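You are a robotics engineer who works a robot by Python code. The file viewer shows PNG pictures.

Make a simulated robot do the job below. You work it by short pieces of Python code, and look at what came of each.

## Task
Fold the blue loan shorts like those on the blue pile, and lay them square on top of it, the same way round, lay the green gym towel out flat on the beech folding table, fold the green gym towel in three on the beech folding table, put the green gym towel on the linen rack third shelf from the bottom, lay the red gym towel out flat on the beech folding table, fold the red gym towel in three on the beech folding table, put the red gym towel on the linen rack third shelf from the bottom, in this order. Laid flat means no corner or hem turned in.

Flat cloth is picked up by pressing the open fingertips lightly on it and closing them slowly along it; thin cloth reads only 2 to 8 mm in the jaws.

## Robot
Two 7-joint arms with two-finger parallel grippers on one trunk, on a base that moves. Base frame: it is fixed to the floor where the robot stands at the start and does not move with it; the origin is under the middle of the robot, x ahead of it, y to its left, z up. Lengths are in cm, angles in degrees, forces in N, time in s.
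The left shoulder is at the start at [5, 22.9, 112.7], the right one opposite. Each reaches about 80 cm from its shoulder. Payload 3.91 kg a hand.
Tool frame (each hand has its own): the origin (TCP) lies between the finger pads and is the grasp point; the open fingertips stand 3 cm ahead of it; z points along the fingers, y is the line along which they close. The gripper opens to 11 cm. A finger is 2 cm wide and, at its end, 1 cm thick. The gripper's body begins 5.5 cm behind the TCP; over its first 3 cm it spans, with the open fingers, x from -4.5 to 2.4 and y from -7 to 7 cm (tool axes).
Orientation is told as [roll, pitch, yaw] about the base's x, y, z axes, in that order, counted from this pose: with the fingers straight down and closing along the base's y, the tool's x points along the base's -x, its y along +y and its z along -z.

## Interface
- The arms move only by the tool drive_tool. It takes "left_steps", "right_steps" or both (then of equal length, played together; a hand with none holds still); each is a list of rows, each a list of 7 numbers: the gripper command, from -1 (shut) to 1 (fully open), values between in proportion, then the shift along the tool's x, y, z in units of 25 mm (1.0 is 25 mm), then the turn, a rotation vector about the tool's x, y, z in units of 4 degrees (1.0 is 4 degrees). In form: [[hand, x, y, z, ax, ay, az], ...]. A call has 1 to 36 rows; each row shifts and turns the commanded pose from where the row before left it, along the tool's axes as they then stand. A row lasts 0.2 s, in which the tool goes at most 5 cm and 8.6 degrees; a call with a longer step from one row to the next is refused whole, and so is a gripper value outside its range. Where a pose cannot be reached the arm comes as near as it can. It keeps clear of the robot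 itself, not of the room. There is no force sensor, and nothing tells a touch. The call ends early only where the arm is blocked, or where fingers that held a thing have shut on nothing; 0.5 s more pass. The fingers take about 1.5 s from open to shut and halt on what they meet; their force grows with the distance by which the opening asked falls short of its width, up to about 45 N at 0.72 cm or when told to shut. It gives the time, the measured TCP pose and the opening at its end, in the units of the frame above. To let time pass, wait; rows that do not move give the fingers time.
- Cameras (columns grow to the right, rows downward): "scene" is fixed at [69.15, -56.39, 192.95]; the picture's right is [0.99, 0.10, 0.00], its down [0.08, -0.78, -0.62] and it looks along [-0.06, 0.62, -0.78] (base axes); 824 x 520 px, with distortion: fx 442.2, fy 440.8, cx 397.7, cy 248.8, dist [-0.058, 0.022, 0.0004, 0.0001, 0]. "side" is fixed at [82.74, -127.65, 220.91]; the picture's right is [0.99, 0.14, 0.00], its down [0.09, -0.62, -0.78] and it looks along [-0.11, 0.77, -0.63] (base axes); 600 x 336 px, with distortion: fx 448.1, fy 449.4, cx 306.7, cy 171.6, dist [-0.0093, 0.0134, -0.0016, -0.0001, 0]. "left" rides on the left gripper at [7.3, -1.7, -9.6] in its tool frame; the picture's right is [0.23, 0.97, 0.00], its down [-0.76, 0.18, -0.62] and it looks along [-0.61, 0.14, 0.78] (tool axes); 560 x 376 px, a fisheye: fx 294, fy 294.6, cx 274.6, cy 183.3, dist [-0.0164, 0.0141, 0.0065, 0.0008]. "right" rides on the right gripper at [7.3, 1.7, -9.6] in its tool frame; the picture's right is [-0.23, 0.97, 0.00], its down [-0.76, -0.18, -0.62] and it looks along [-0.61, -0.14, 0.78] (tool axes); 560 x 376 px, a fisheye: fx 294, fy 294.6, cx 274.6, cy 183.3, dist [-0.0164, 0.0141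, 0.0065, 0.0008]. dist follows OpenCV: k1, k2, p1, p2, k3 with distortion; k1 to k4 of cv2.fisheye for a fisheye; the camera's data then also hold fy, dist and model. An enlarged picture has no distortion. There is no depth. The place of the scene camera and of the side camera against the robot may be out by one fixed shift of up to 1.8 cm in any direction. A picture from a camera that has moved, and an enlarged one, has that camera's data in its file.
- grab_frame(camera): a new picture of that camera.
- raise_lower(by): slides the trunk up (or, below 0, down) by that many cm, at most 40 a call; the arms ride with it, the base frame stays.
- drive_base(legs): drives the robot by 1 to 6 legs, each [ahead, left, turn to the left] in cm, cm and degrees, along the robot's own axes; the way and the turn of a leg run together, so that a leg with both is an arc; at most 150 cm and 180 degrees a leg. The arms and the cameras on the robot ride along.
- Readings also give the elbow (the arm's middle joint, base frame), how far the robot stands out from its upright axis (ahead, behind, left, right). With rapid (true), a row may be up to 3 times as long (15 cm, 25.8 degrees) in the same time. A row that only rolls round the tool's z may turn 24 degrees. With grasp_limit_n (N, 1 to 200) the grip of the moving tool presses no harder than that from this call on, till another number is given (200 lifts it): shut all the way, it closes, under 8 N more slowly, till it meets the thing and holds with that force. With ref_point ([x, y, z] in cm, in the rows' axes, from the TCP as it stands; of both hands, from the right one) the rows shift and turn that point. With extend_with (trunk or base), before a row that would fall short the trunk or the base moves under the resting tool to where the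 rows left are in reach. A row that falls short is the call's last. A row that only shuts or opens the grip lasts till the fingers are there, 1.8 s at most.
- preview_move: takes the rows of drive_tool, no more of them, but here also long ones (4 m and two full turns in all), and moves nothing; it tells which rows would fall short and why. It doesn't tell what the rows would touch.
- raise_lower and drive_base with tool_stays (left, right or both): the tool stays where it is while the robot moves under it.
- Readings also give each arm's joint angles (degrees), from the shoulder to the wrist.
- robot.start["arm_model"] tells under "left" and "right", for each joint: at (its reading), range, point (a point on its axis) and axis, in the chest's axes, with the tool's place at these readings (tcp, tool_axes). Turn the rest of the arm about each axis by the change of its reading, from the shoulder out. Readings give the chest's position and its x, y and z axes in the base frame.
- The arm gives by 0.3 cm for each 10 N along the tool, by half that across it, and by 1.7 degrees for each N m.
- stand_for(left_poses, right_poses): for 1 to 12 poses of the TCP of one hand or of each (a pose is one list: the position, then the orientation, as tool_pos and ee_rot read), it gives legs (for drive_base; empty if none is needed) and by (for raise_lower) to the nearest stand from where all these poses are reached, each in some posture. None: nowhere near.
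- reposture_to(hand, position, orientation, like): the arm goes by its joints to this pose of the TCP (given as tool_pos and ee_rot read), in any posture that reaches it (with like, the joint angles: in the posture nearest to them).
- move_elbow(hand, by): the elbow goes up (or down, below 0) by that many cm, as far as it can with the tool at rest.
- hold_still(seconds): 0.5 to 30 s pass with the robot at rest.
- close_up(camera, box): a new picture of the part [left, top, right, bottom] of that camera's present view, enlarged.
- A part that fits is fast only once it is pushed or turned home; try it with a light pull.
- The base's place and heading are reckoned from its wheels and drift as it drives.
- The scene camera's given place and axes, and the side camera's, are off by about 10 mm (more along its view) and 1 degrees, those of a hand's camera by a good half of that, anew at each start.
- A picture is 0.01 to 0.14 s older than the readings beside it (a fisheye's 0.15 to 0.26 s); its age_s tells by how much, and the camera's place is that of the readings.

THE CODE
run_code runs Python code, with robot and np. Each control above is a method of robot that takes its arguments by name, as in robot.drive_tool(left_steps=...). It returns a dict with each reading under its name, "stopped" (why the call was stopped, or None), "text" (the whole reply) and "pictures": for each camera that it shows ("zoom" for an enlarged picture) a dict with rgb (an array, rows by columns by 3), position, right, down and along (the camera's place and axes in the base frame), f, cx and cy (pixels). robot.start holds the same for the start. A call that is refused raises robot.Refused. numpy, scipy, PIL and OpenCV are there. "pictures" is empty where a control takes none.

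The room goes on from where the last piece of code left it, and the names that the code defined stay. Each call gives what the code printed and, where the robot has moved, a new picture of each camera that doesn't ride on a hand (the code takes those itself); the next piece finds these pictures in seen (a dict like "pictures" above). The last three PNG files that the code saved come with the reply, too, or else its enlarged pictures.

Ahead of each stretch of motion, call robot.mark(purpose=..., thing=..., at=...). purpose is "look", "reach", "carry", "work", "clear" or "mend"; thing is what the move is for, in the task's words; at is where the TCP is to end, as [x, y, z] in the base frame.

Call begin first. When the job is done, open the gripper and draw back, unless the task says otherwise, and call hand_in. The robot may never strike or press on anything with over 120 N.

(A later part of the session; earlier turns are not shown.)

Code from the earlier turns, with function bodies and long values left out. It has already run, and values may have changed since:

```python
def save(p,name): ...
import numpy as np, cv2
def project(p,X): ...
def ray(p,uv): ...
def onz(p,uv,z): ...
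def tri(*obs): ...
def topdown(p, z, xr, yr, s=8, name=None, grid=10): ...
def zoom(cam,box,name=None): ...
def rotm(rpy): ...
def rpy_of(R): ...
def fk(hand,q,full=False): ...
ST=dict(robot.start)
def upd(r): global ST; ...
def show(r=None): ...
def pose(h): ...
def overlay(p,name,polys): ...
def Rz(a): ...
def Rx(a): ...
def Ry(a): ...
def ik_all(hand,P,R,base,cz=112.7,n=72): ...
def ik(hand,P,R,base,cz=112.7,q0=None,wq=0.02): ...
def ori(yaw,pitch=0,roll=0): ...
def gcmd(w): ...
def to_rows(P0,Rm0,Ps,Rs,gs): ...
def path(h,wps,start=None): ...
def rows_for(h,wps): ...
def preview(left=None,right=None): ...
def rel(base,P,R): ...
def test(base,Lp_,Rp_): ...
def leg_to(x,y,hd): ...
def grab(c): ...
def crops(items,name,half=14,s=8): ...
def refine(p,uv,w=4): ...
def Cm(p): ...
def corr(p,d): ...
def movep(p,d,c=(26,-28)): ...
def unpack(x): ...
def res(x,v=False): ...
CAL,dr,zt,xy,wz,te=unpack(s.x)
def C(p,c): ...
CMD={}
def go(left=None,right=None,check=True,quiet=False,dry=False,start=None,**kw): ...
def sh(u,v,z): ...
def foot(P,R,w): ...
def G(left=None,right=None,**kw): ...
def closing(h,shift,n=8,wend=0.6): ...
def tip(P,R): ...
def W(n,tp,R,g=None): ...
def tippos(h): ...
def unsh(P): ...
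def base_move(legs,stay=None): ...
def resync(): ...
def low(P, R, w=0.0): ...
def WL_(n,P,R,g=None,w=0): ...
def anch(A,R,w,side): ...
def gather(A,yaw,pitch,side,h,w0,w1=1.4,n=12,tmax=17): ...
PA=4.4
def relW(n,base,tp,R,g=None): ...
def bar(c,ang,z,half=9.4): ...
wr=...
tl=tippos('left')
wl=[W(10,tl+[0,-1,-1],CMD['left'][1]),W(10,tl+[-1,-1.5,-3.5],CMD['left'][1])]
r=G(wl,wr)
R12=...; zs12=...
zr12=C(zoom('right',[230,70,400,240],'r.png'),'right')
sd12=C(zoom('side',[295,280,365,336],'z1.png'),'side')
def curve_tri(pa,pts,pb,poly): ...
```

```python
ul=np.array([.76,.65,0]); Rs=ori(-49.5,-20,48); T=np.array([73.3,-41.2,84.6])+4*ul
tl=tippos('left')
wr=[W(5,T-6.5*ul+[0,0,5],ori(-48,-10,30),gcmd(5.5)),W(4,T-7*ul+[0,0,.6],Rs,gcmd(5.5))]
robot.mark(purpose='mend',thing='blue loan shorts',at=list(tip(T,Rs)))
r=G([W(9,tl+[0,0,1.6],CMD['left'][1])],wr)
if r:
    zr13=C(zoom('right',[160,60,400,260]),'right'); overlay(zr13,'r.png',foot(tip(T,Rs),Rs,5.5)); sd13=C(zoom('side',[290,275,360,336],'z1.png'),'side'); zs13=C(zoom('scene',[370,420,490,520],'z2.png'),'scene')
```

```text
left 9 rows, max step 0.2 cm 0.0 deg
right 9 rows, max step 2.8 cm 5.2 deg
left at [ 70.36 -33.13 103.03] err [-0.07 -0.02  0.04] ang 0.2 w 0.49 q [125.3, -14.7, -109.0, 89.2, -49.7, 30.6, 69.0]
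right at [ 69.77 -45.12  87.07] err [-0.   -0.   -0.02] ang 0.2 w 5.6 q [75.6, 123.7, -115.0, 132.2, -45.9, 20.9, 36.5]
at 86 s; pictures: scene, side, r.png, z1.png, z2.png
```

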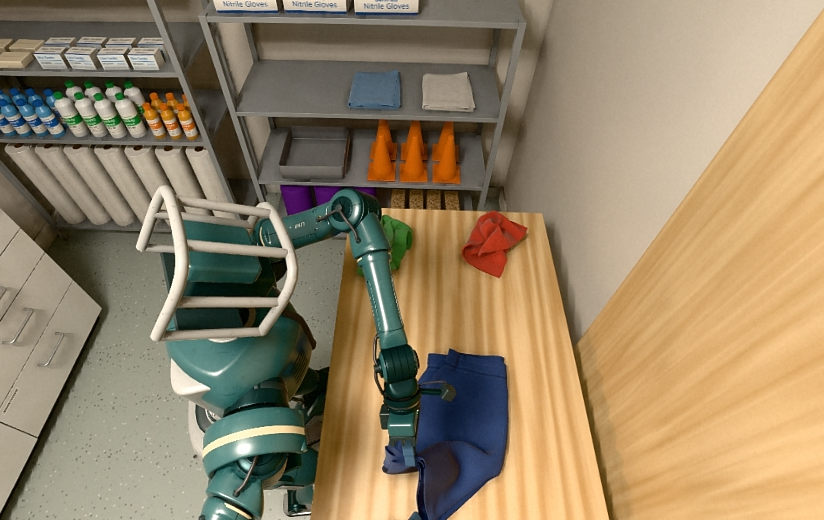

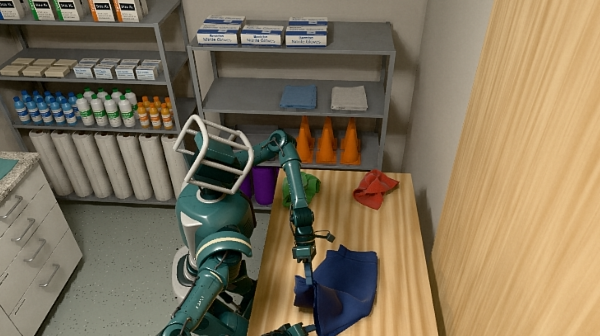

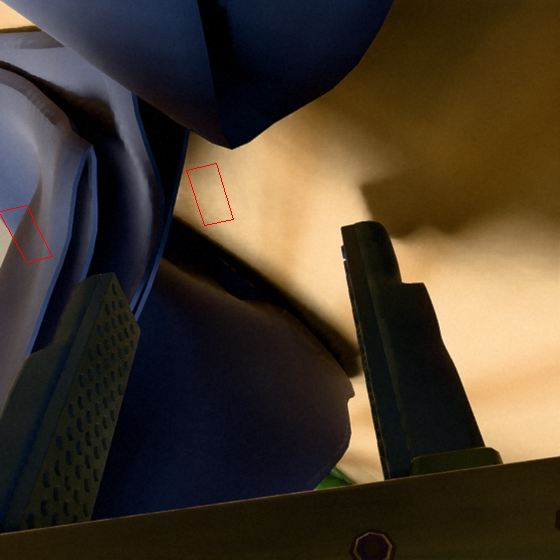

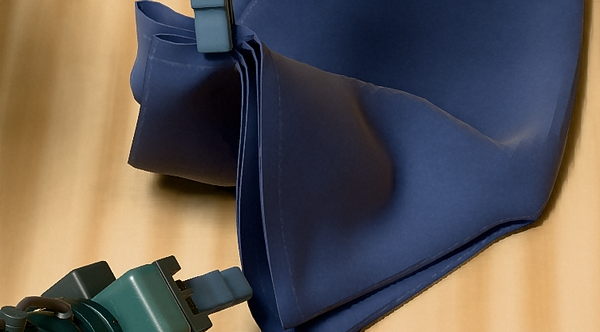

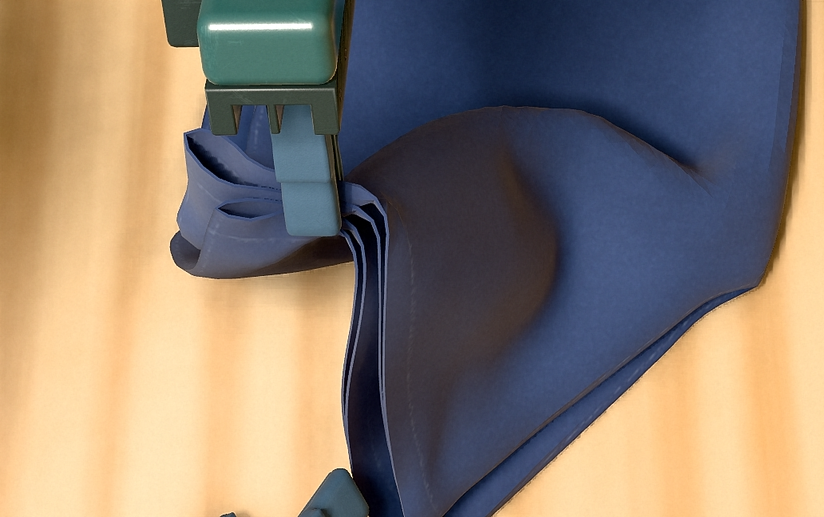

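```python
print('bottom'); curve_tri(zr13,[(188,132),(175,205),(160,262),(135,315)],zs13,[(352,262),(352,310),(345,370),(346,430),(352,480),(362,520),(375,550)])
print('top'); curve_tri(zr13,[(88,148),(70,225),(48,295),(30,355)],zs13,[(385,230),(383,300),(383,380),(392,450),(403,515),(412,550)])
Pc=tip(T,Rs)
for s in(-1,1): print('finger',s,(Pc+Rs@[0,s*2.75,3]).round(1),(Pc+Rs@[0,s*2.75,0]).round(1),'now',(CMD['right'][0]+Rs@[0,s*2.75,3]).round(1))
def intool(X,P,R): return ((np.array(X,float)-P)@R).round(1)
```

```text
bottom
(188, 132) [372. 543.] (array([ 74.29, -44.04,  82.93]), [0.0, 0.0])
(175, 205) [360. 511.] (array([ 73.63, -43.09,  84.35]), [0.0, 0.0])
(160, 262) [352. 480.] (array([ 73.2 , -42.18,  85.6 ]), [0.0, 0.0])
(135, 315) [349. 456.] (array([ 72.96, -41.51,  87.08]), [0.0, 0.0])
top
(88, 148) [411. 546.] (array([ 75.81, -44.17,  84.84]), [0.0, 0.0])
(70, 225) [402. 511.] (array([ 75.3 , -43.18,  86.45]), [0.01, 0.01])
(48, 295) [397. 477.] (array([ 74.9 , -42.19,  88.13]), [0.01, 0.01])
(30, 355) [391. 442.] (array([ 74.53, -41.19,  89.67]), [0.01, 0.01])
finger -1 [ 78.2 -37.9  86.5] [ 76.9 -39.9  88.4] now [ 72.9 -42.5  87.1]
finger 1 [ 74.5 -39.3  82.7] [ 73.2 -41.2  84.6] now [ 69.2 -43.8  83.3]
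at 86 s; pictures: none, as the robot has not moved
```

```python
cl=np.array([.65,-.76,0]); O=np.array([73.3,-41.2,0])
def ucz(u,c,z): return O+u*ul+c*cl+[0,0,z]
gw=gcmd(10.5)
wr=[W(2,ucz(-4.6,.8,85.9),Rs,gcmd(7.5)),W(3,ucz(-5.2,1.7,86.7),Rs,gw),W(7,ucz(5.5,1.5,86.65),Rs,gw)]
r=G(None,wr)
if r: zoom('right',[100,40,460,280],'r.png'); zoom('side',[290,275,360,336],'z1.png'); zoom('scene',[370,420,490,520],'z2.png')
```

```text
right 12 rows, max step 2.6 cm 0.0 deg
right at [ 77.17 -40.73  88.56] err [-0.04  0.    0.02] ang 0.2 w 10.53 q [61.0, 107.3, -94.0, 127.7, -54.8, 14.1, 59.4]
at 89 s; pictures: scene, side, r.png, z1.png, z2.png
```

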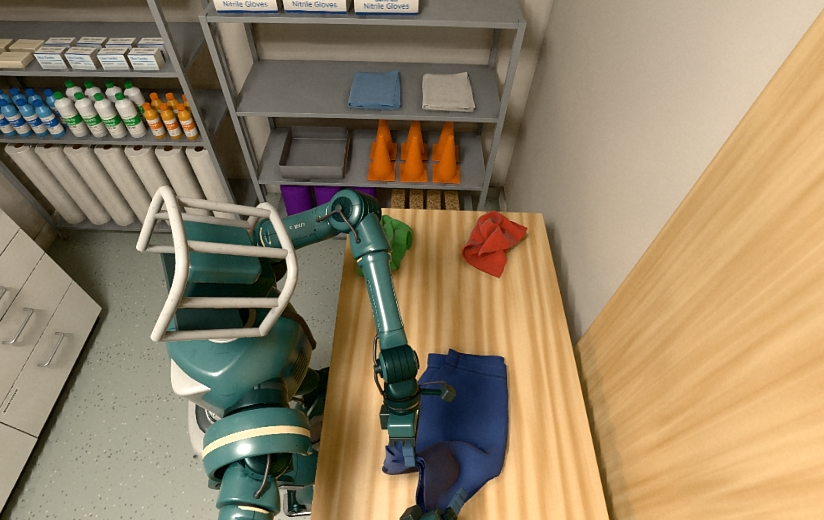

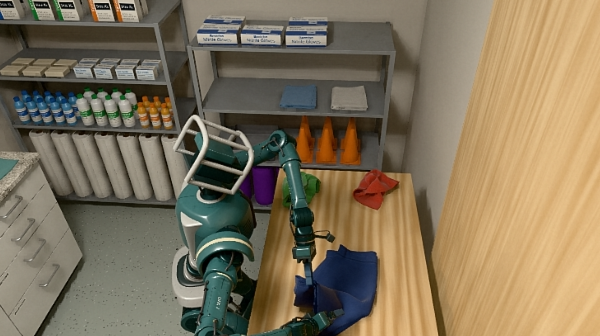

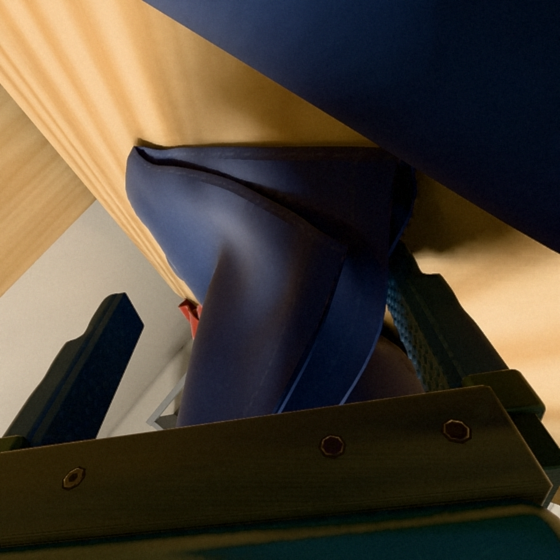

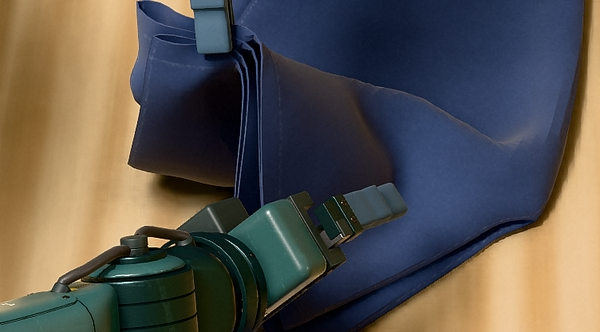

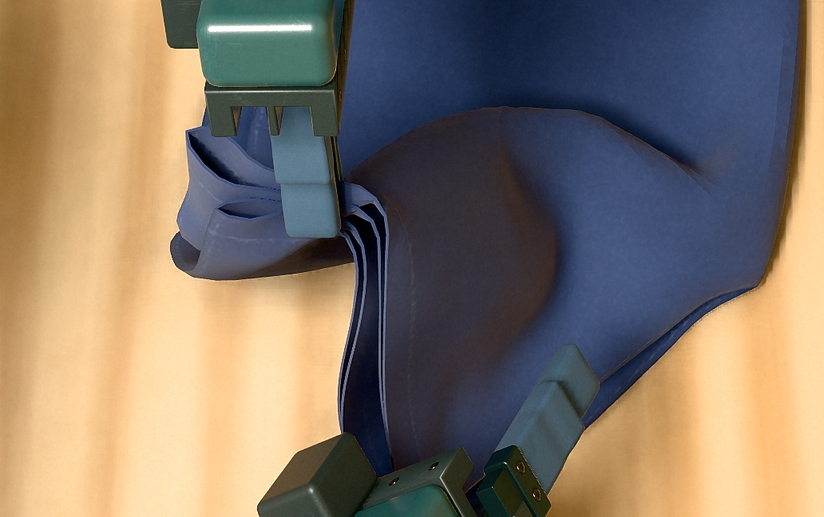

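```python
wr=[W(8,ucz(4.2,1.5,86.3),Rs,gcmd(1.5)),(1,None,None,-1)]
r=G(None,wr)
if r: zoom('right',[160,60,400,260],'r.png'); zoom('side',[290,275,360,336],'z1.png'); zoom('scene',[370,420,490,520],'z2.png')
```

```text
right 9 rows, max step 0.3 cm 0.0 deg
right at [ 76.13 -41.6   88.12] err [-0.09 -0.02 -0.07] ang 0.3 w 0.51 q [64.3, 109.5, -98.8, 128.2, -51.1, 14.6, 53.5]
at 101 s; pictures: scene, side, r.png, z1.png, z2.png
```

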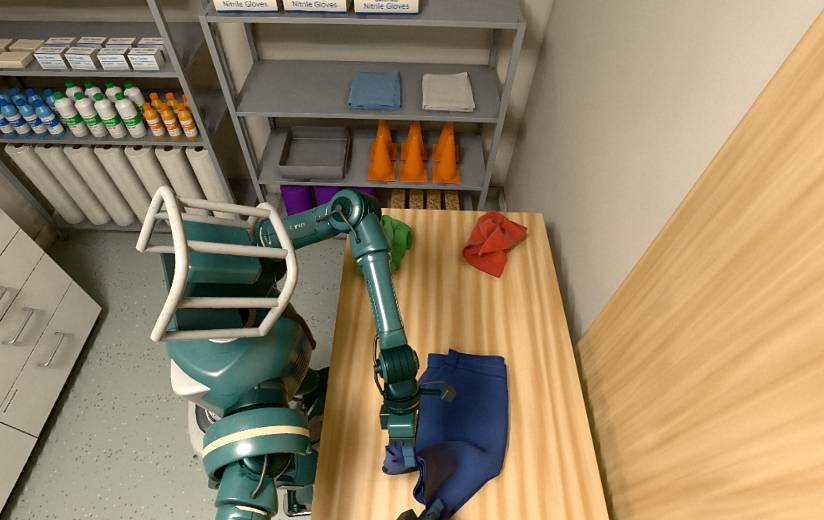

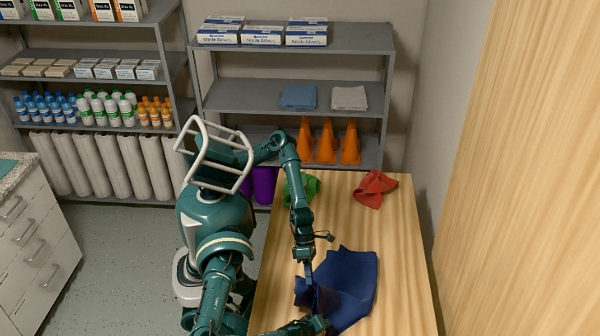

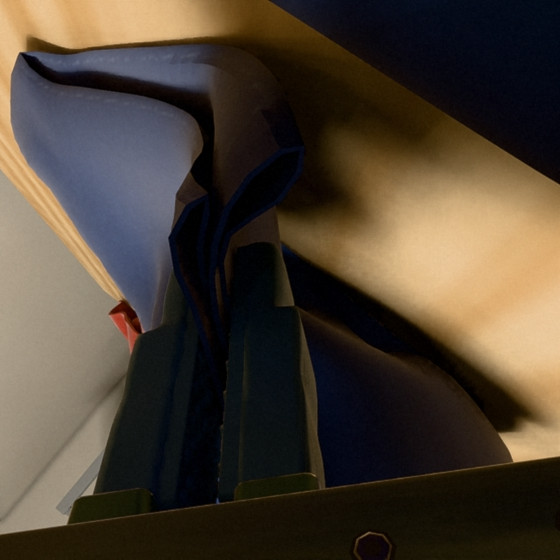

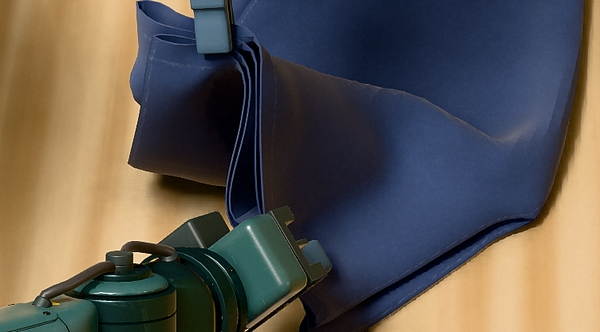

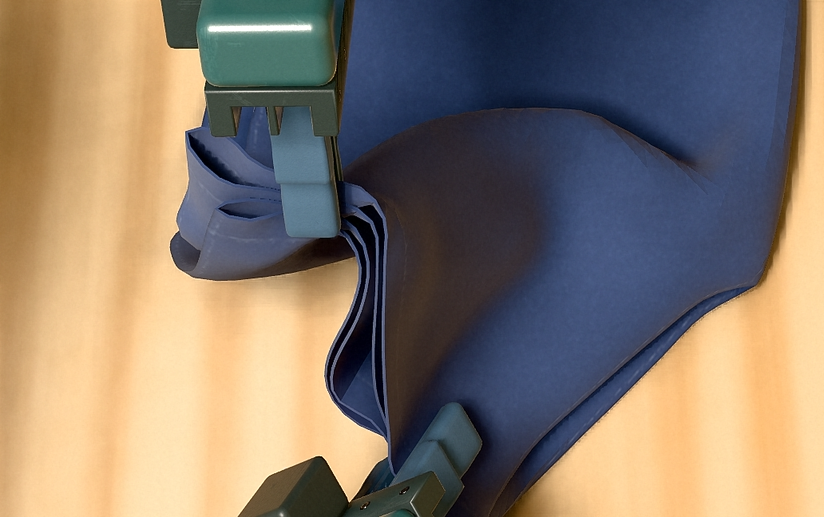

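```python
wr=[W(5,[83.5,-40.5,91],ori(-30,-12,45)),W(7,[90.4,-32.5,100.3],ori(PA,2,35))]
wl=[W(12,[71.5,-35.8,102],ori(PA,8,-28))]
robot.mark(purpose='mend',thing='blue loan shorts',at=list(wr[-1][1]))
r=G(wl,wr)
if r:
    for h in('left','right'): print(ik(h,*pose(h),(34,-52,20),q0=ST[h+'_joint angles']))
    robot.mark(purpose='carry',thing='blue loan shorts',at=list(CMD['right'][0]))
    r=base_move([leg_to(34.3,-52,20)],'both')
    zs14=C(zoom('scene',[345,320,585,520],'z1.png'),'scene'); R14=grab('right'); save(R14,'r.png'); R14=C(R14,'right'); L14=grab('left'); save(L14,'l.png'); L14=C(L14,'left')
```

```text
left 12 rows, max step 0.2 cm 0.6 deg
right 12 rows, max step 2.7 cm 5.6 deg
left at [ 71.24 -34.39 104.72] err [0.22 0.03 0.1 ] ang 0.6 w 0.49 q [126.8, -19.7, -106.5, 79.4, -46.0, 42.6, 68.2]
right at [ 90.26 -34.23 102.69] err [-0.19 -0.01 -0.07] ang 0.5 w 0.51 q [87.1, 70.6, -76.2, 88.9, -63.2, 80.1, 33.2]
{'q': array([ 125.,   34., -116.,  109.,  -49.,   51.,   41.]), 'err': 0.01, 'aerr': 0.0, 'd': 38.6, 'elbow': array([27., 39., 14.]), 'wrist': array([41., 13.,  9.])}
{'q': array([ 92.,  23., -83.,  70., -75.,  67.,  60.]), 'err': 0.01, 'aerr': 0.0, 'd': 52.2, 'elbow': array([ 34., -33.,   1.]), 'wrist': array([ 56., -13.,   6.])}
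base [34.01, -51.32, 19.9] stopped None t 111.3 L [70.85, -34.2, 104.72] R [89.79, -33.91, 102.71] 0.49 0.51
at 111 s; pictures: scene, side, z1.png, r.png, l.png
```

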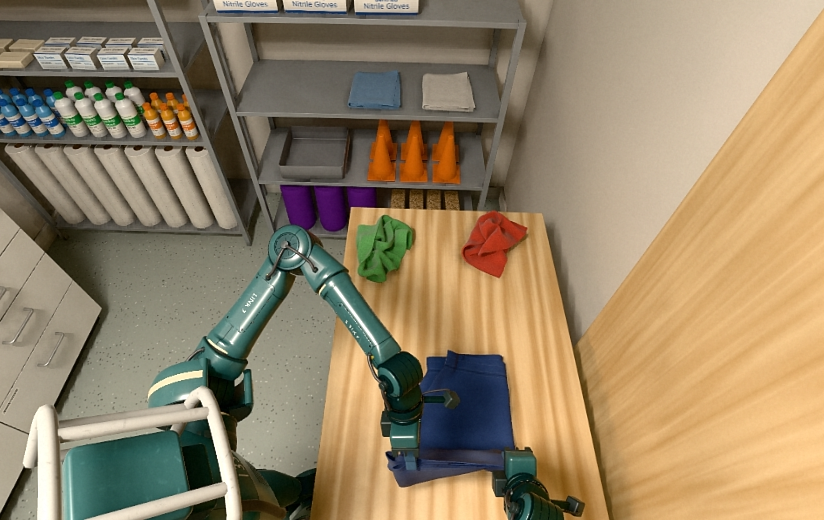

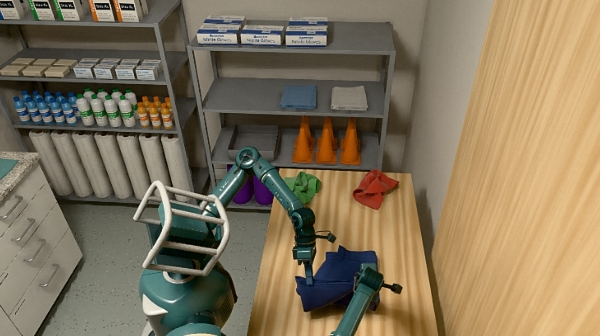

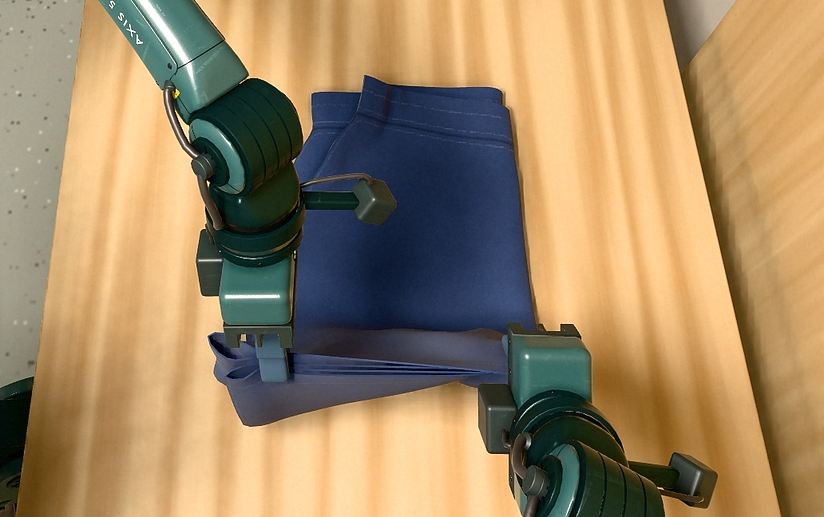

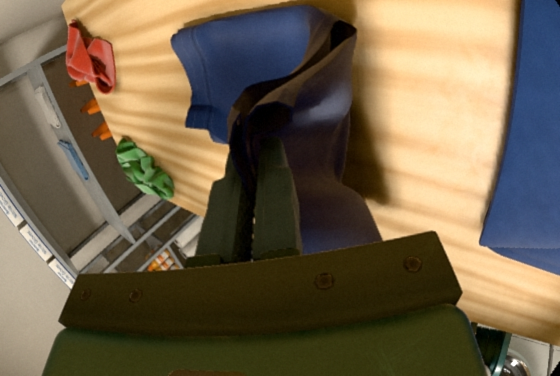

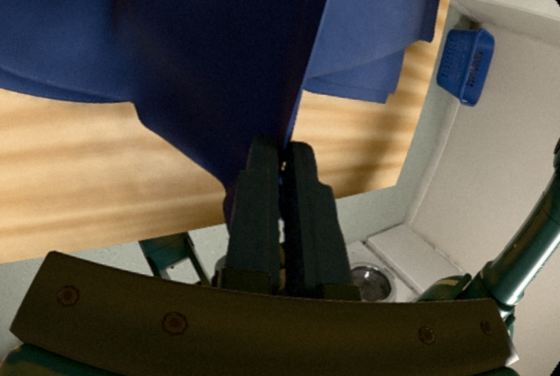

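```python
zl14=C(zoom('left',[290,0,450,200],'l.png'),'left'); zr14=C(zoom('right',[420,0,560,280],'r.png'),'right')
print('TR',onz(L14,refine(L14,(397,185)),81.6),'was',xy[9])
_=topdown(L14,83.6,(45,105),(-90,-35),s=12,name='a.png',grid=5)
print('fold near',onz(R14,(480,243),84.4),'fold edge',onz(R14,(522,5),84.4))
print(tippos('left'),tippos('right'))
```

```text
TR [[ 53.71442117 -83.64741248  81.6       ]] was [ 52.10586582 -83.35138502]
fold near [[ 72.86731003 -47.98231117  84.4       ]] fold edge [[ 97.30334596 -45.2274156   84.4       ]]
[ 71.35347524 -35.5757308  102.10200889] [ 89.74786849 -32.20435357 100.24241106]
at 111 s; pictures: l.png, r.png, a.png
```

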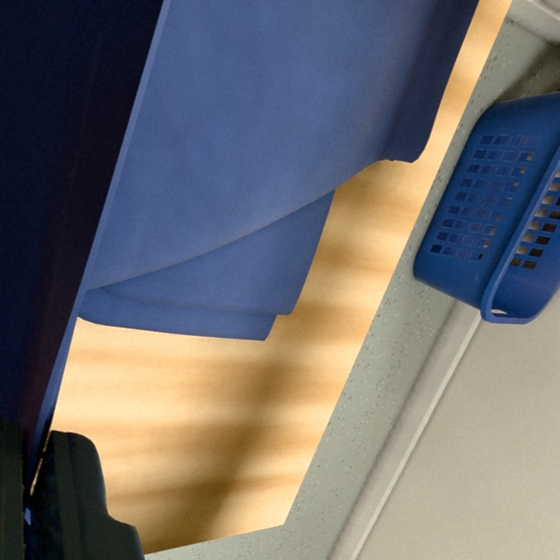

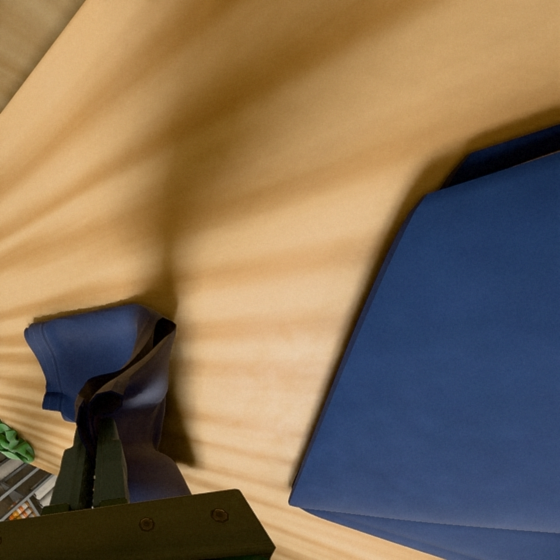

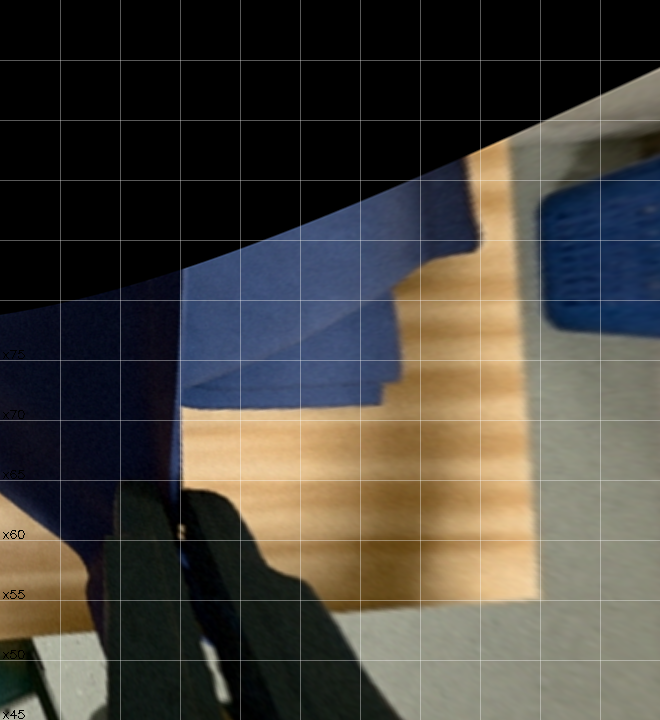

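```python
print('fold far',onz(zr14,(425,195),84.4),onz(zr14,(290,503),84.4), 'hem',onz(zl14,[(290,314),(266,340),(333,192),(415,162)],83.6).round(1))
PA=5.3
for base in[(34,-51.3,20),(34,-51.3,5),(33,-53,0),(33,-53,-5)]:
    print(base)
    for rl,pl in((0,10),(15,10),(25,10)):
        R_=ori(PA,pl,rl); o=ik('left',tip([75.5,-66.5,85.7],R_),R_,base,q0=ST['left_joint angles']); print('  L',rl,o['q'],o['err'],o['aerr'],o['d'])
    R_=ori(PA,3,40); o=ik('right',tip([93.4,-63.2,86],R_),R_,base,q0=ST['right_joint angles']); print('  R',o['q'],o['err'],o['d'])
    o=ik('right',*pose('right'),base,q0=ST['right_joint angles']); print('  Rnow',o['q'],o['err'],o['d'])
```

```text
fold far [[ 99.35335697 -45.45475364  84.4       ]] [[ 72.88637748 -48.00577101  84.4       ]] hem [[ 73.2 -68.5  83.6]
 [ 71.2 -67.   83.6]
 [ 80.8 -67.7  83.6]
 [ 84.  -75.   83.6]]
(34, -51.3, 20)
  L 0 [  78.  -23.  -90.   74. -112.   85.   82.] 4.94 4.8 56.8
  L 15 [  77.  -23.  -90.   75. -115.   96.   83.] 9.19 9.0 61.3
  L 25 [  75.  -23.  -90.   76. -119.  104.   82.] 12.06 11.5 64.4
  R [ 70.  66. -80.  81. -59.  62.  15.] 0.01 49.0
  Rnow [ 92.  24. -83.  73. -77.  67.  61.] 0.0 51.5
(34, -51.3, 5)
  L 0 [ 102.  -23. -114.   69.  -78.   68.   90.] 0.02 0.0 52.5
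  L 15 [  80.  -23.  -90.   63. -111.  101.   87.] 2.79 2.7 57.3
  L 25 [  78.  -23.  -90.   64. -113.  108.   87.] 5.65 5.3 60.6
  R [ 72.  39. -76.  63. -66.  71.  13.] 0.01 54.2
  Rnow [ 92.  -2. -81.  47. -73.  71.  47.] 0.01 57.5
(33, -53, 0)
  L 0 [ 117.  -22. -131.   77.  -57.   52.   87.] 0.01 0.0 50.3
  L 15 [  93.  -23. -107.   59.  -89.   90.   88.] 0.06 0.1 55.1
  L 25 [  79.  -23.  -91.   57. -112.  109.   85.] 2.31 2.2 58.4
  R [ 74.  25. -76.  50. -67.  73.  10.] 0.01 57.0
  Rnow [ 94. -23. -79.  16. -70.  75.  31.] 0.18 61.2
(33, -53, -5)
  L 0 [ 118.  -18. -133.   82.  -58.   50.   90.] 0.01 0.0 48.6
  L 15 [ 108.  -23. -126.   66.  -65.   75.   89.] 0.02 0.0 53.5
  L 25 [  85.  -23.  -99.   52. -101.  106.   87.] 0.18 0.2 56.8
  R [ 76.  14. -75.  38. -67.  76.   5.] 0.02 59.0
  Rnow [ 96. -23. -89.  24. -60.  70.  33.] 2.01 63.1
at 111 s; pictures: none, as the robot has not moved
```

```python
def pair(A,z,zr=None):
    A=np.array(A,float); return np.r_[A,z],np.r_[A+(Rz(PA)@[18.2,1.7,0])[:2],z if zr is None else zr]
a1,b1=pair([73,-41],103.5,102); a2,b2=pair([74.8,-50.5],98.5,97.5)
wl=[W(4,a1,ori(PA,8,-26)),W(6,a2,ori(PA,8,-22))]; wr=[W(4,b1,ori(PA,2,35)),W(6,b2,ori(PA,2,38))]
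robot.mark(purpose='carry',thing='blue loan shorts',at=list(wr[-1][1]))
r=G(wl,wr,dry=True)
for base in[(34,-51.3,20),(33.5,-53,-3)]:
    print(ik('left',wl[-1][1],wl[-1][2],base,q0=ST['left_joint angles']),ik('right',wr[-1][1],wr[-1][2],base,q0=ST['right_joint angles']))
r=G(wl,wr)
if r:
    r=base_move([leg_to(33.8,-53,-3)],'both')
    zs15=C(zoom('scene',[345,340,585,520],'z1.png'),'scene'); R15=grab('right'); save(R15,'r.png'); R15=C(R15,'right'); L15=grab('left'); save(L15,'l.png'); L15=C(L15,'left'); show()
```

```text
left 10 rows, max step 2.3 cm 0.7 deg
right 10 rows, max step 2.2 cm 0.5 deg
every row is in reach
{'q': array([ 124.,    3., -116.,   97.,  -51.,   44.,   60.]), 'err': 0.0, 'aerr': 0.0, 'd': 43.6, 'elbow': array([31., 23., 17.]), 'wrist': array([38., -5.,  6.])} {'q': array([ 85.,  48., -79.,  83., -70.,  68.,  45.]), 'err': 0.0, 'aerr': 0.0, 'd': 48.4, 'elbow': array([ 27., -45.,  -1.]), 'wrist': array([ 53., -29.,   2.])}
{'q': array([ 136.,   29., -131.,  119.,  -61.,   39.,   75.]), 'err': 0.01, 'aerr': 0.0, 'd': 34.6, 'elbow': array([25., 37., 19.]), 'wrist': array([37., 12.,  6.])} {'q': array([ 88.,   1., -77.,  41., -69.,  76.,  28.]), 'err': 0.02, 'aerr': 0.0, 'd': 58.5, 'elbow': array([ 36., -22.,  -1.]), 'wrist': array([61., -5.,  2.])}
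left 10 rows, max step 2.3 cm 0.7 deg
right 10 rows, max step 2.2 cm 0.5 deg
left at [ 74.29 -49.44 101.24] err [-0.02 -0.02 -0.01] ang 0.2 w 0.49 q [124.8, 3.7, -115.8, 97.8, -51.3, 43.5, 59.8]
right at [ 92.77 -48.93  99.85] err [-0.08  0.04 -0.01] ang 0.3 w 0.51 q [84.5, 47.3, -77.9, 83.8, -70.8, 67.2, 46.6]
base [33.68, -53.35, -3.0] stopped None t 117.6 L [74.45, -49.76, 101.25] R [92.88, -49.43, 99.83] 0.49 0.51
   time 117.6
   left_tool_pos [74.45, -49.76, 101.25]
   left_ee_rot [22.0, 7.9, -175.1]
   left_grip_width 0.49
   left_joint angles [139.3, 28.2, -134.0, 120.1, -57.9, 36.4, 73.2]
   right_tool_pos [92.88, -49.43, 99.83]
   right_ee_rot [-37.8, 2.0, -175.0]
   right_grip_width 0.51
   right_joint angles [87.7, 2.2, -78.0, 44.1, -69.0, 74.8, 29.6]
   robot x, y, heading [33.68, -53.35, -3.0]
   chest position [33.88, -53.61, 112.53]
at 118 s; pictures: scene, side, z1.png, r.png, l.png
```

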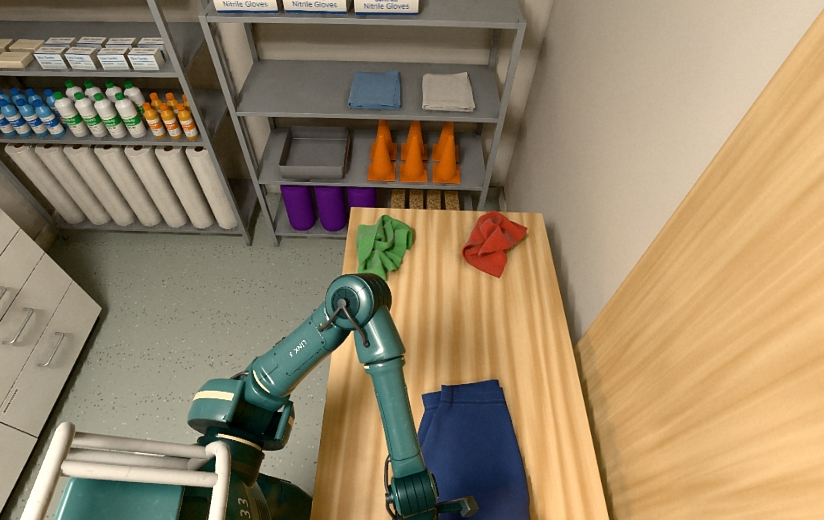

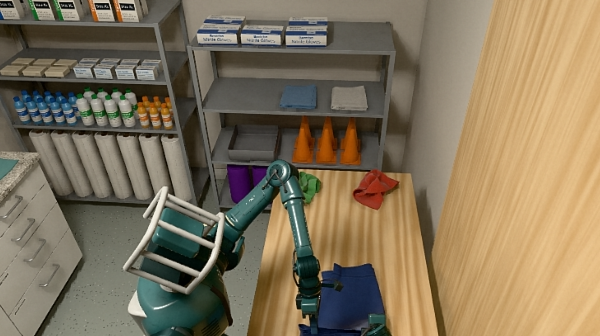

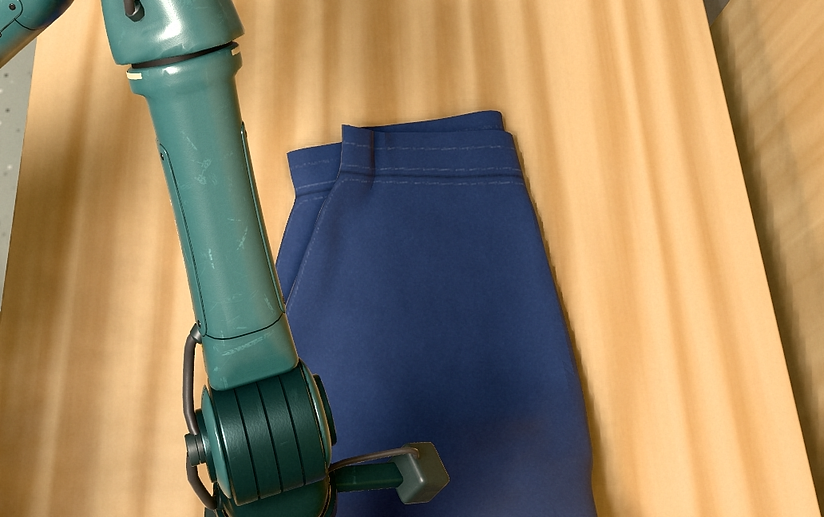

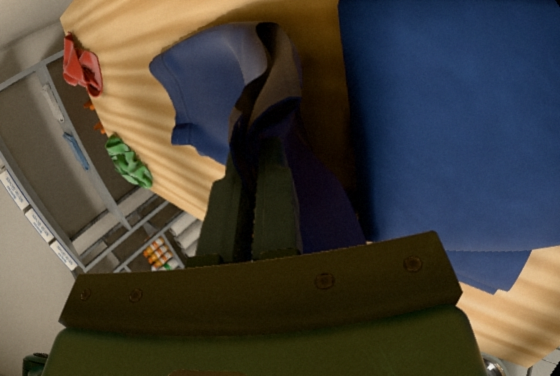

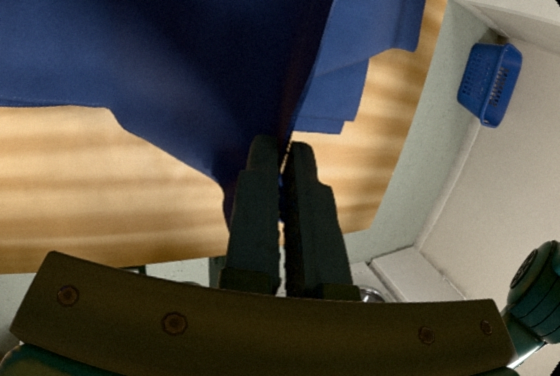

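```python
print(onz(L15,[(355,120),(341,133),(367,58),(416,49)],83.6).round(1),onz(R15,[(510,291),(496,293),(531,250)],83.6).round(1),onz(R15,[(338,3),(347,100),(362,200)],84.4).round(1))
zoom('left',[240,90,330,200],'l.png')
print(onz(zs15,[(500,111),(513,133),(592,480)],83).round(1),onz(zs15,[(288,151)],82.3).round(1),onz(zs15,[(342,124)],85).round(1))
```

```text
[[ 73.1 -68.4  83.6]
 [ 71.3 -67.   83.6]
 [ 80.6 -67.2  83.6]
 [ 84.2 -74.9  83.6]] [[ 73.3 -68.5  83.6]
 [ 72.  -67.2  83.6]
 [ 80.3 -67.3  83.6]] [[ 99.  -45.9  84.4]
 [ 90.4 -46.3  84.4]
 [ 79.2 -48.3  84.4]]
[[ 91.6  -9.6  83. ]
 [ 92.7 -11.6  83. ]
 [ 97.4 -38.6  83. ]] [[ 72.4 -15.1  82.3]] [[ 77.  -13.1  85. ]]
at 118 s; pictures: l.png
```

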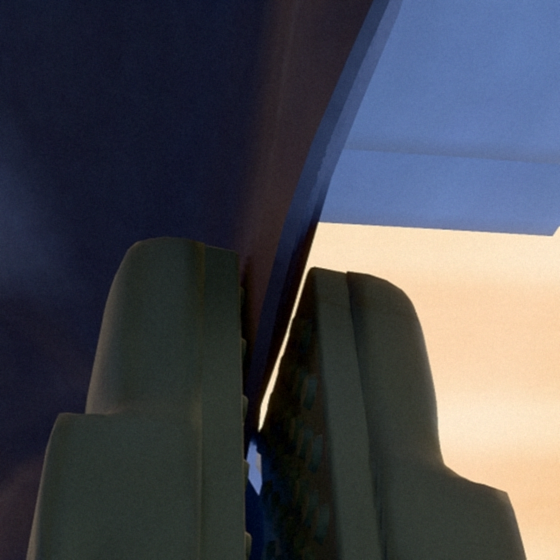

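```python
wl=[W(6,[75.2,-60.5,93.5],ori(PA,8,-6)),W(7,[75.3,-67.3,85.3],ori(PA,8,13))]
wr=[W(6,[93.1,-56.8,93.2],ori(PA,2,42)),W(7,[93.0,-63.2,86.4],ori(PA,2,46))]
robot.mark(purpose='carry',thing='blue loan shorts',at=list(wr[-1][1]))
r=G(wl,wr)
if r:
    zs16=C(zoom('scene',[385,370,585,520],'z1.png'),'scene'); R16=grab('right'); save(R16,'r.png'); R16=C(R16,'right'); L16=grab('left'); save(L16,'l.png'); L16=C(L16,'left')
```

```text
left 13 rows, max step 2.1 cm 2.7 deg
right 13 rows, max step 1.9 cm 0.7 deg
left at [ 74.92 -67.88  88.79] err [-0.04  0.13  0.6 ] ang 0.6 w 0.67 q [105.3, -21.8, -120.4, 66.9, -69.2, 77.8, 90.3]
right at [ 93.1  -65.28  88.47] err [-0.03  0.08 -0.01] ang 0.3 w 0.51 q [72.4, 21.3, -73.1, 47.4, -63.6, 74.6, 6.7]
at 121 s; pictures: scene, side, z1.png, r.png, l.png
```

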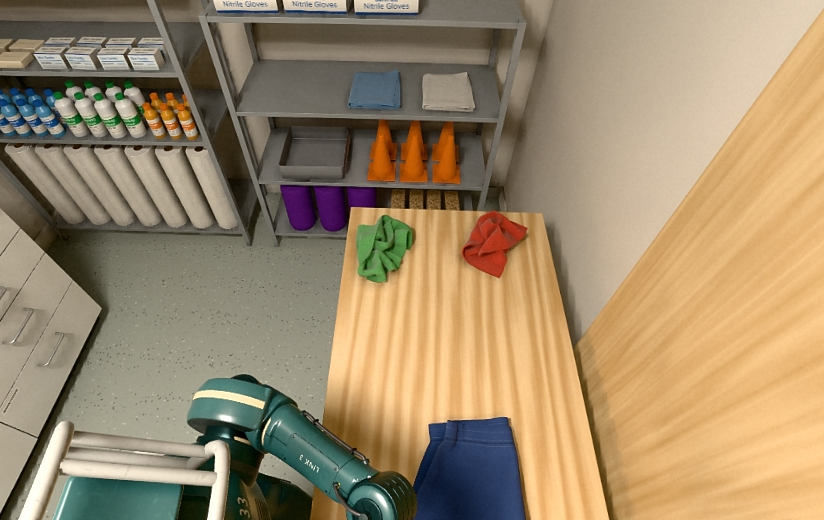

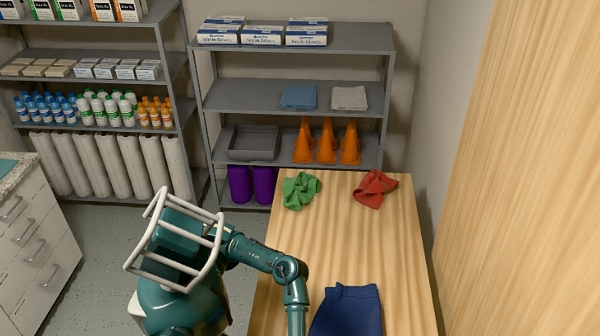

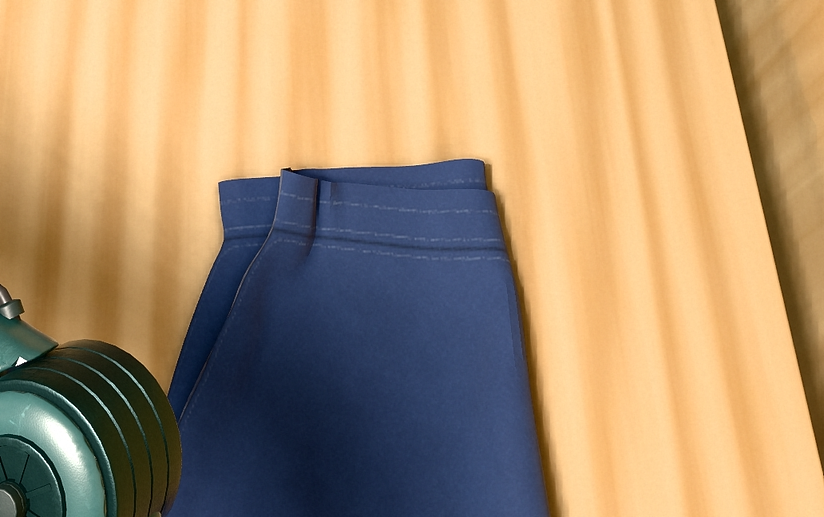

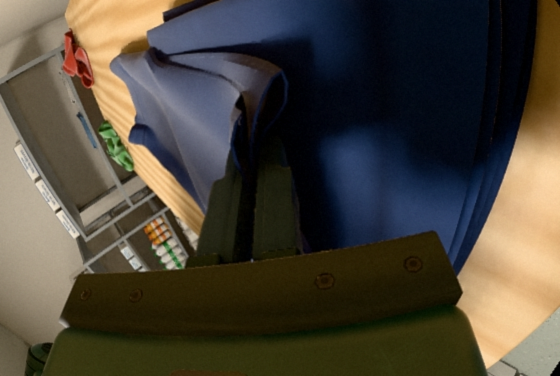

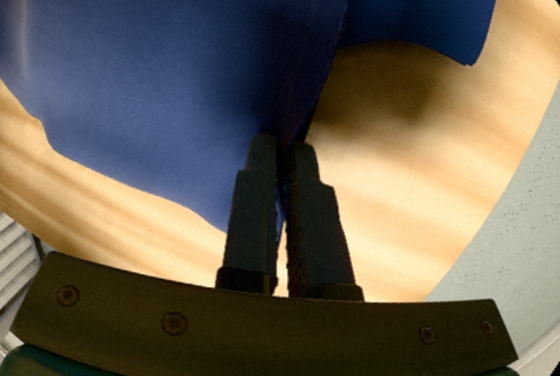

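```python
g25=gcmd(2.5)
wl=[W(2,[75.3,-67.5,86.5],ori(PA,8,12),g25),W(3,[75.4,-71,86.8],ori(PA,8,0),g25),W(6,[77,-62,100],ori(PA,15,-18),gcmd(5))]
wr=[W(2,[93.0,-63.6,87.0],ori(PA,2,46),g25),W(3,[93.3,-69,87.5],ori(PA,2,42),g25),W(6,[94,-62,101],ori(PA,20,5),gcmd(5))]
robot.mark(purpose='clear',thing='blue loan shorts',at=list(wr[-1][1]))
r=G(wl,wr)
if r:
    zs16=C(zoom('scene',[385,370,585,520],'z1.png'),'scene'); R16=grab('right'); save(R16,'r.png'); R16=C(R16,'right'); L16=grab('left'); save(L16,'l.png'); L16=C(L16,'left')
```

```text
left 11 rows, max step 4.6 cm 4.0 deg
right 11 rows, max step 4.8 cm 6.8 deg
left at [ 76.13 -61.1  102.7 ] err [-0.05  0.05 -0.06] ang 0.3 w 5.04 q [117.5, 15.2, -104.9, 105.6, -83.5, 60.1, 96.9]
right at [ 92.97 -62.32 103.81] err [-0.04  0.03  0.  ] ang 0.2 w 5.02 q [99.2, 18.8, -87.7, 73.1, -94.3, 80.0, 45.6]
at 124 s; pictures: scene, side, z1.png, r.png, l.png
```

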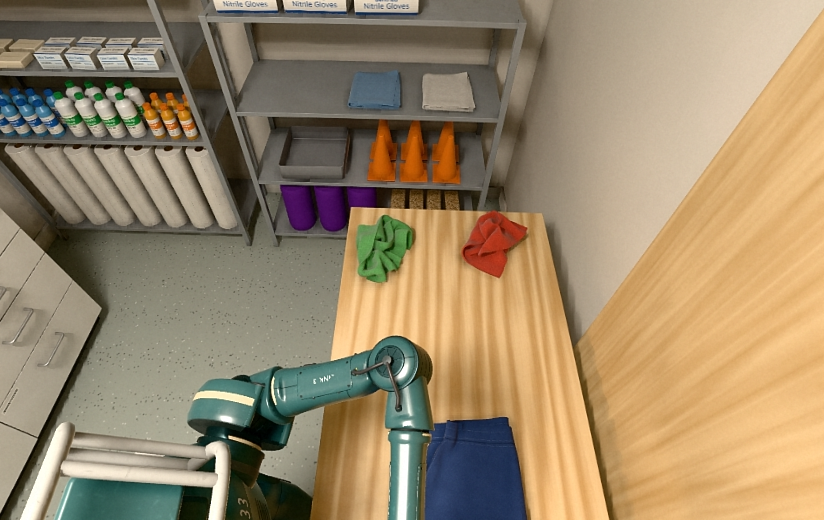

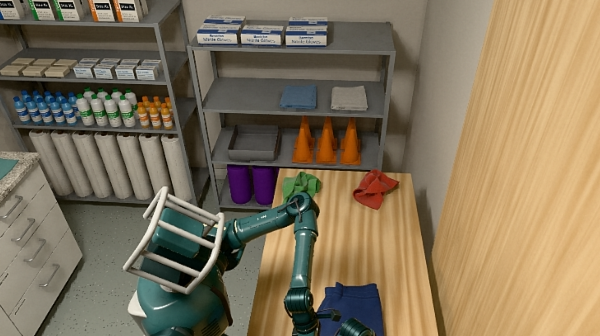

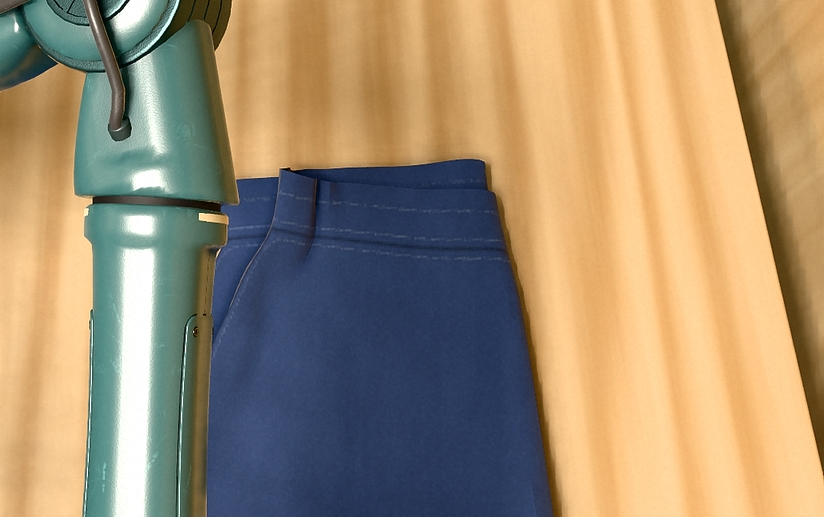

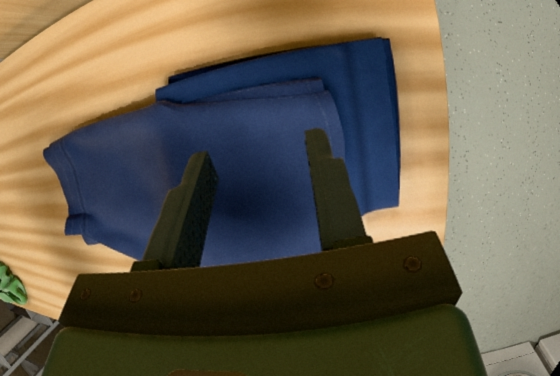

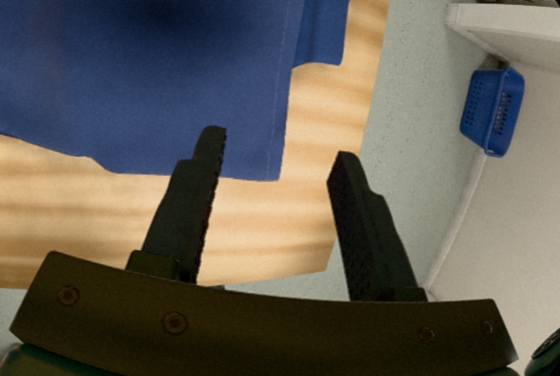

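```python
_=topdown(R16,85,(62,110),(-85,-15),s=13,name='a.png',grid=5)
_=topdown(L16,85,(55,100),(-85,-30),s=13,name='b.png',grid=5)
zr16=C(zoom('right',[30,60,230,260],'r.png'),'right')
for n,a,b in[('waist cf',(38,256),(487,160)),('top outer',(100,487),(281,169))]:
    print(n,tri((zr16,a),(zs16,b)))
```

```text
waist cf (array([ 94.33, -19.69,  85.93]), [1.07, 1.07])
top outer (array([ 79.17, -22.84,  90.14]), [1.06, 1.06])
at 124 s; pictures: a.png, b.png, r.png
```

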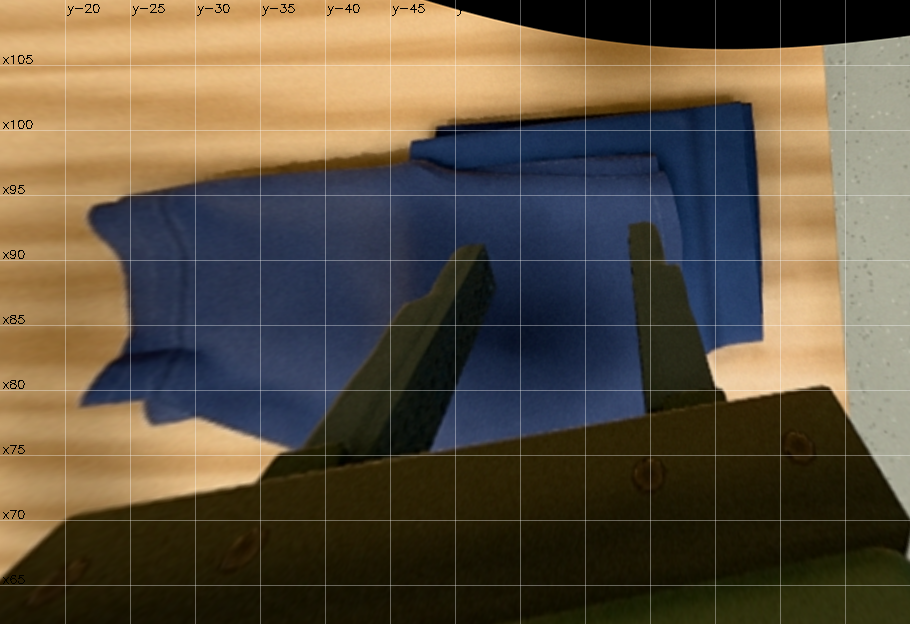

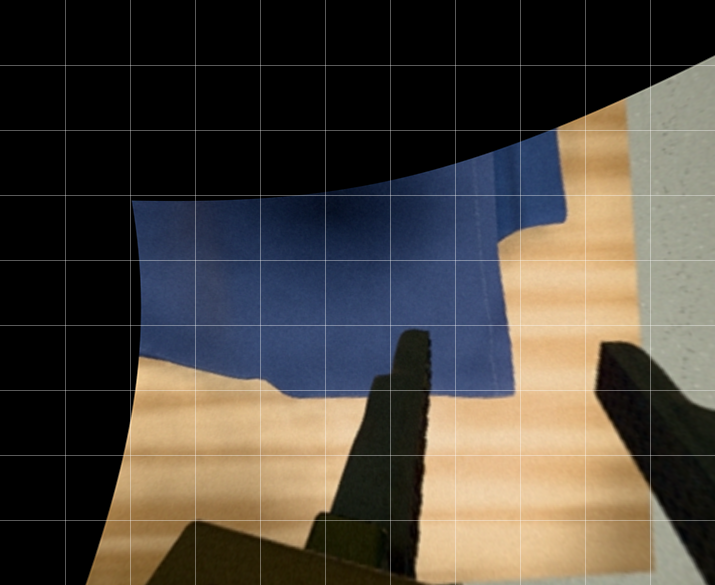

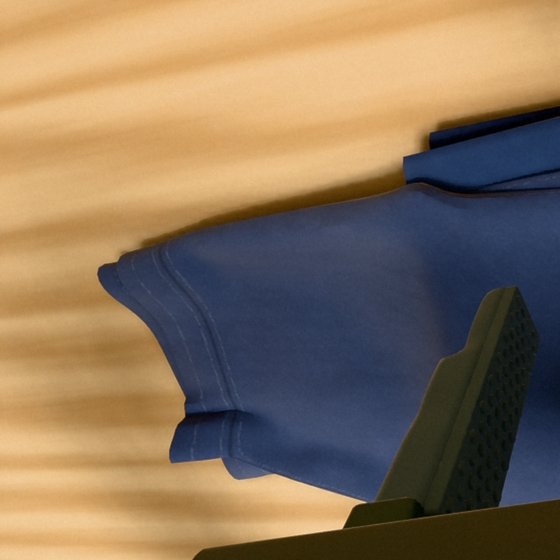

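```python
AW=np.array([85.3,-28.3,82.6]); Rw=ori(PA,20,-4.5)
wl=[(7,[81,-42,99],ori(PA,18,-10),gcmd(6)),(7,anch(AW+[0,0,5.5],Rw,6.5,1),Rw,gcmd(6.5))]
wr=[W(14,[92,-92,104],ori(PA,18,25))]
robot.mark(purpose='reach',thing='blue loan shorts',at=list(anch(AW,Rw,6.5,1)))
r=G(wl,wr)
if r:
    zl17=C(zoom('left',[130,0,430,280]),'left'); overlay(zl17,'l.png',foot(anch(AW,Rw,6.5,1),Rw,6.5)); R17=grab('right'); save(R17,'r.png'); R17=C(R17,'right'); L17=C(grab('left'),'left')
    _=topdown(L17,82.6,(68,104),(-45,-10),s=18,name='a.png',grid=5)
```

```text
left 14 rows, max step 3.0 cm 1.2 deg
right 14 rows, max step 2.2 cm 1.4 deg
left at [ 84.01 -24.99  90.64] err [-0.04 -0.06 -0.03] ang 0.2 w 6.5 q [111.6, 64.3, -124.0, 110.3, -100.8, 57.9, 56.6]
right at [ 91.21 -93.24 106.58] err [-0.07  0.1  -0.01] ang 0.1 w 5.02 q [94.3, 49.3, -74.6, 54.4, -72.5, 90.6, -4.3]
at 128 s; pictures: scene, side, l.png, r.png, a.png
```

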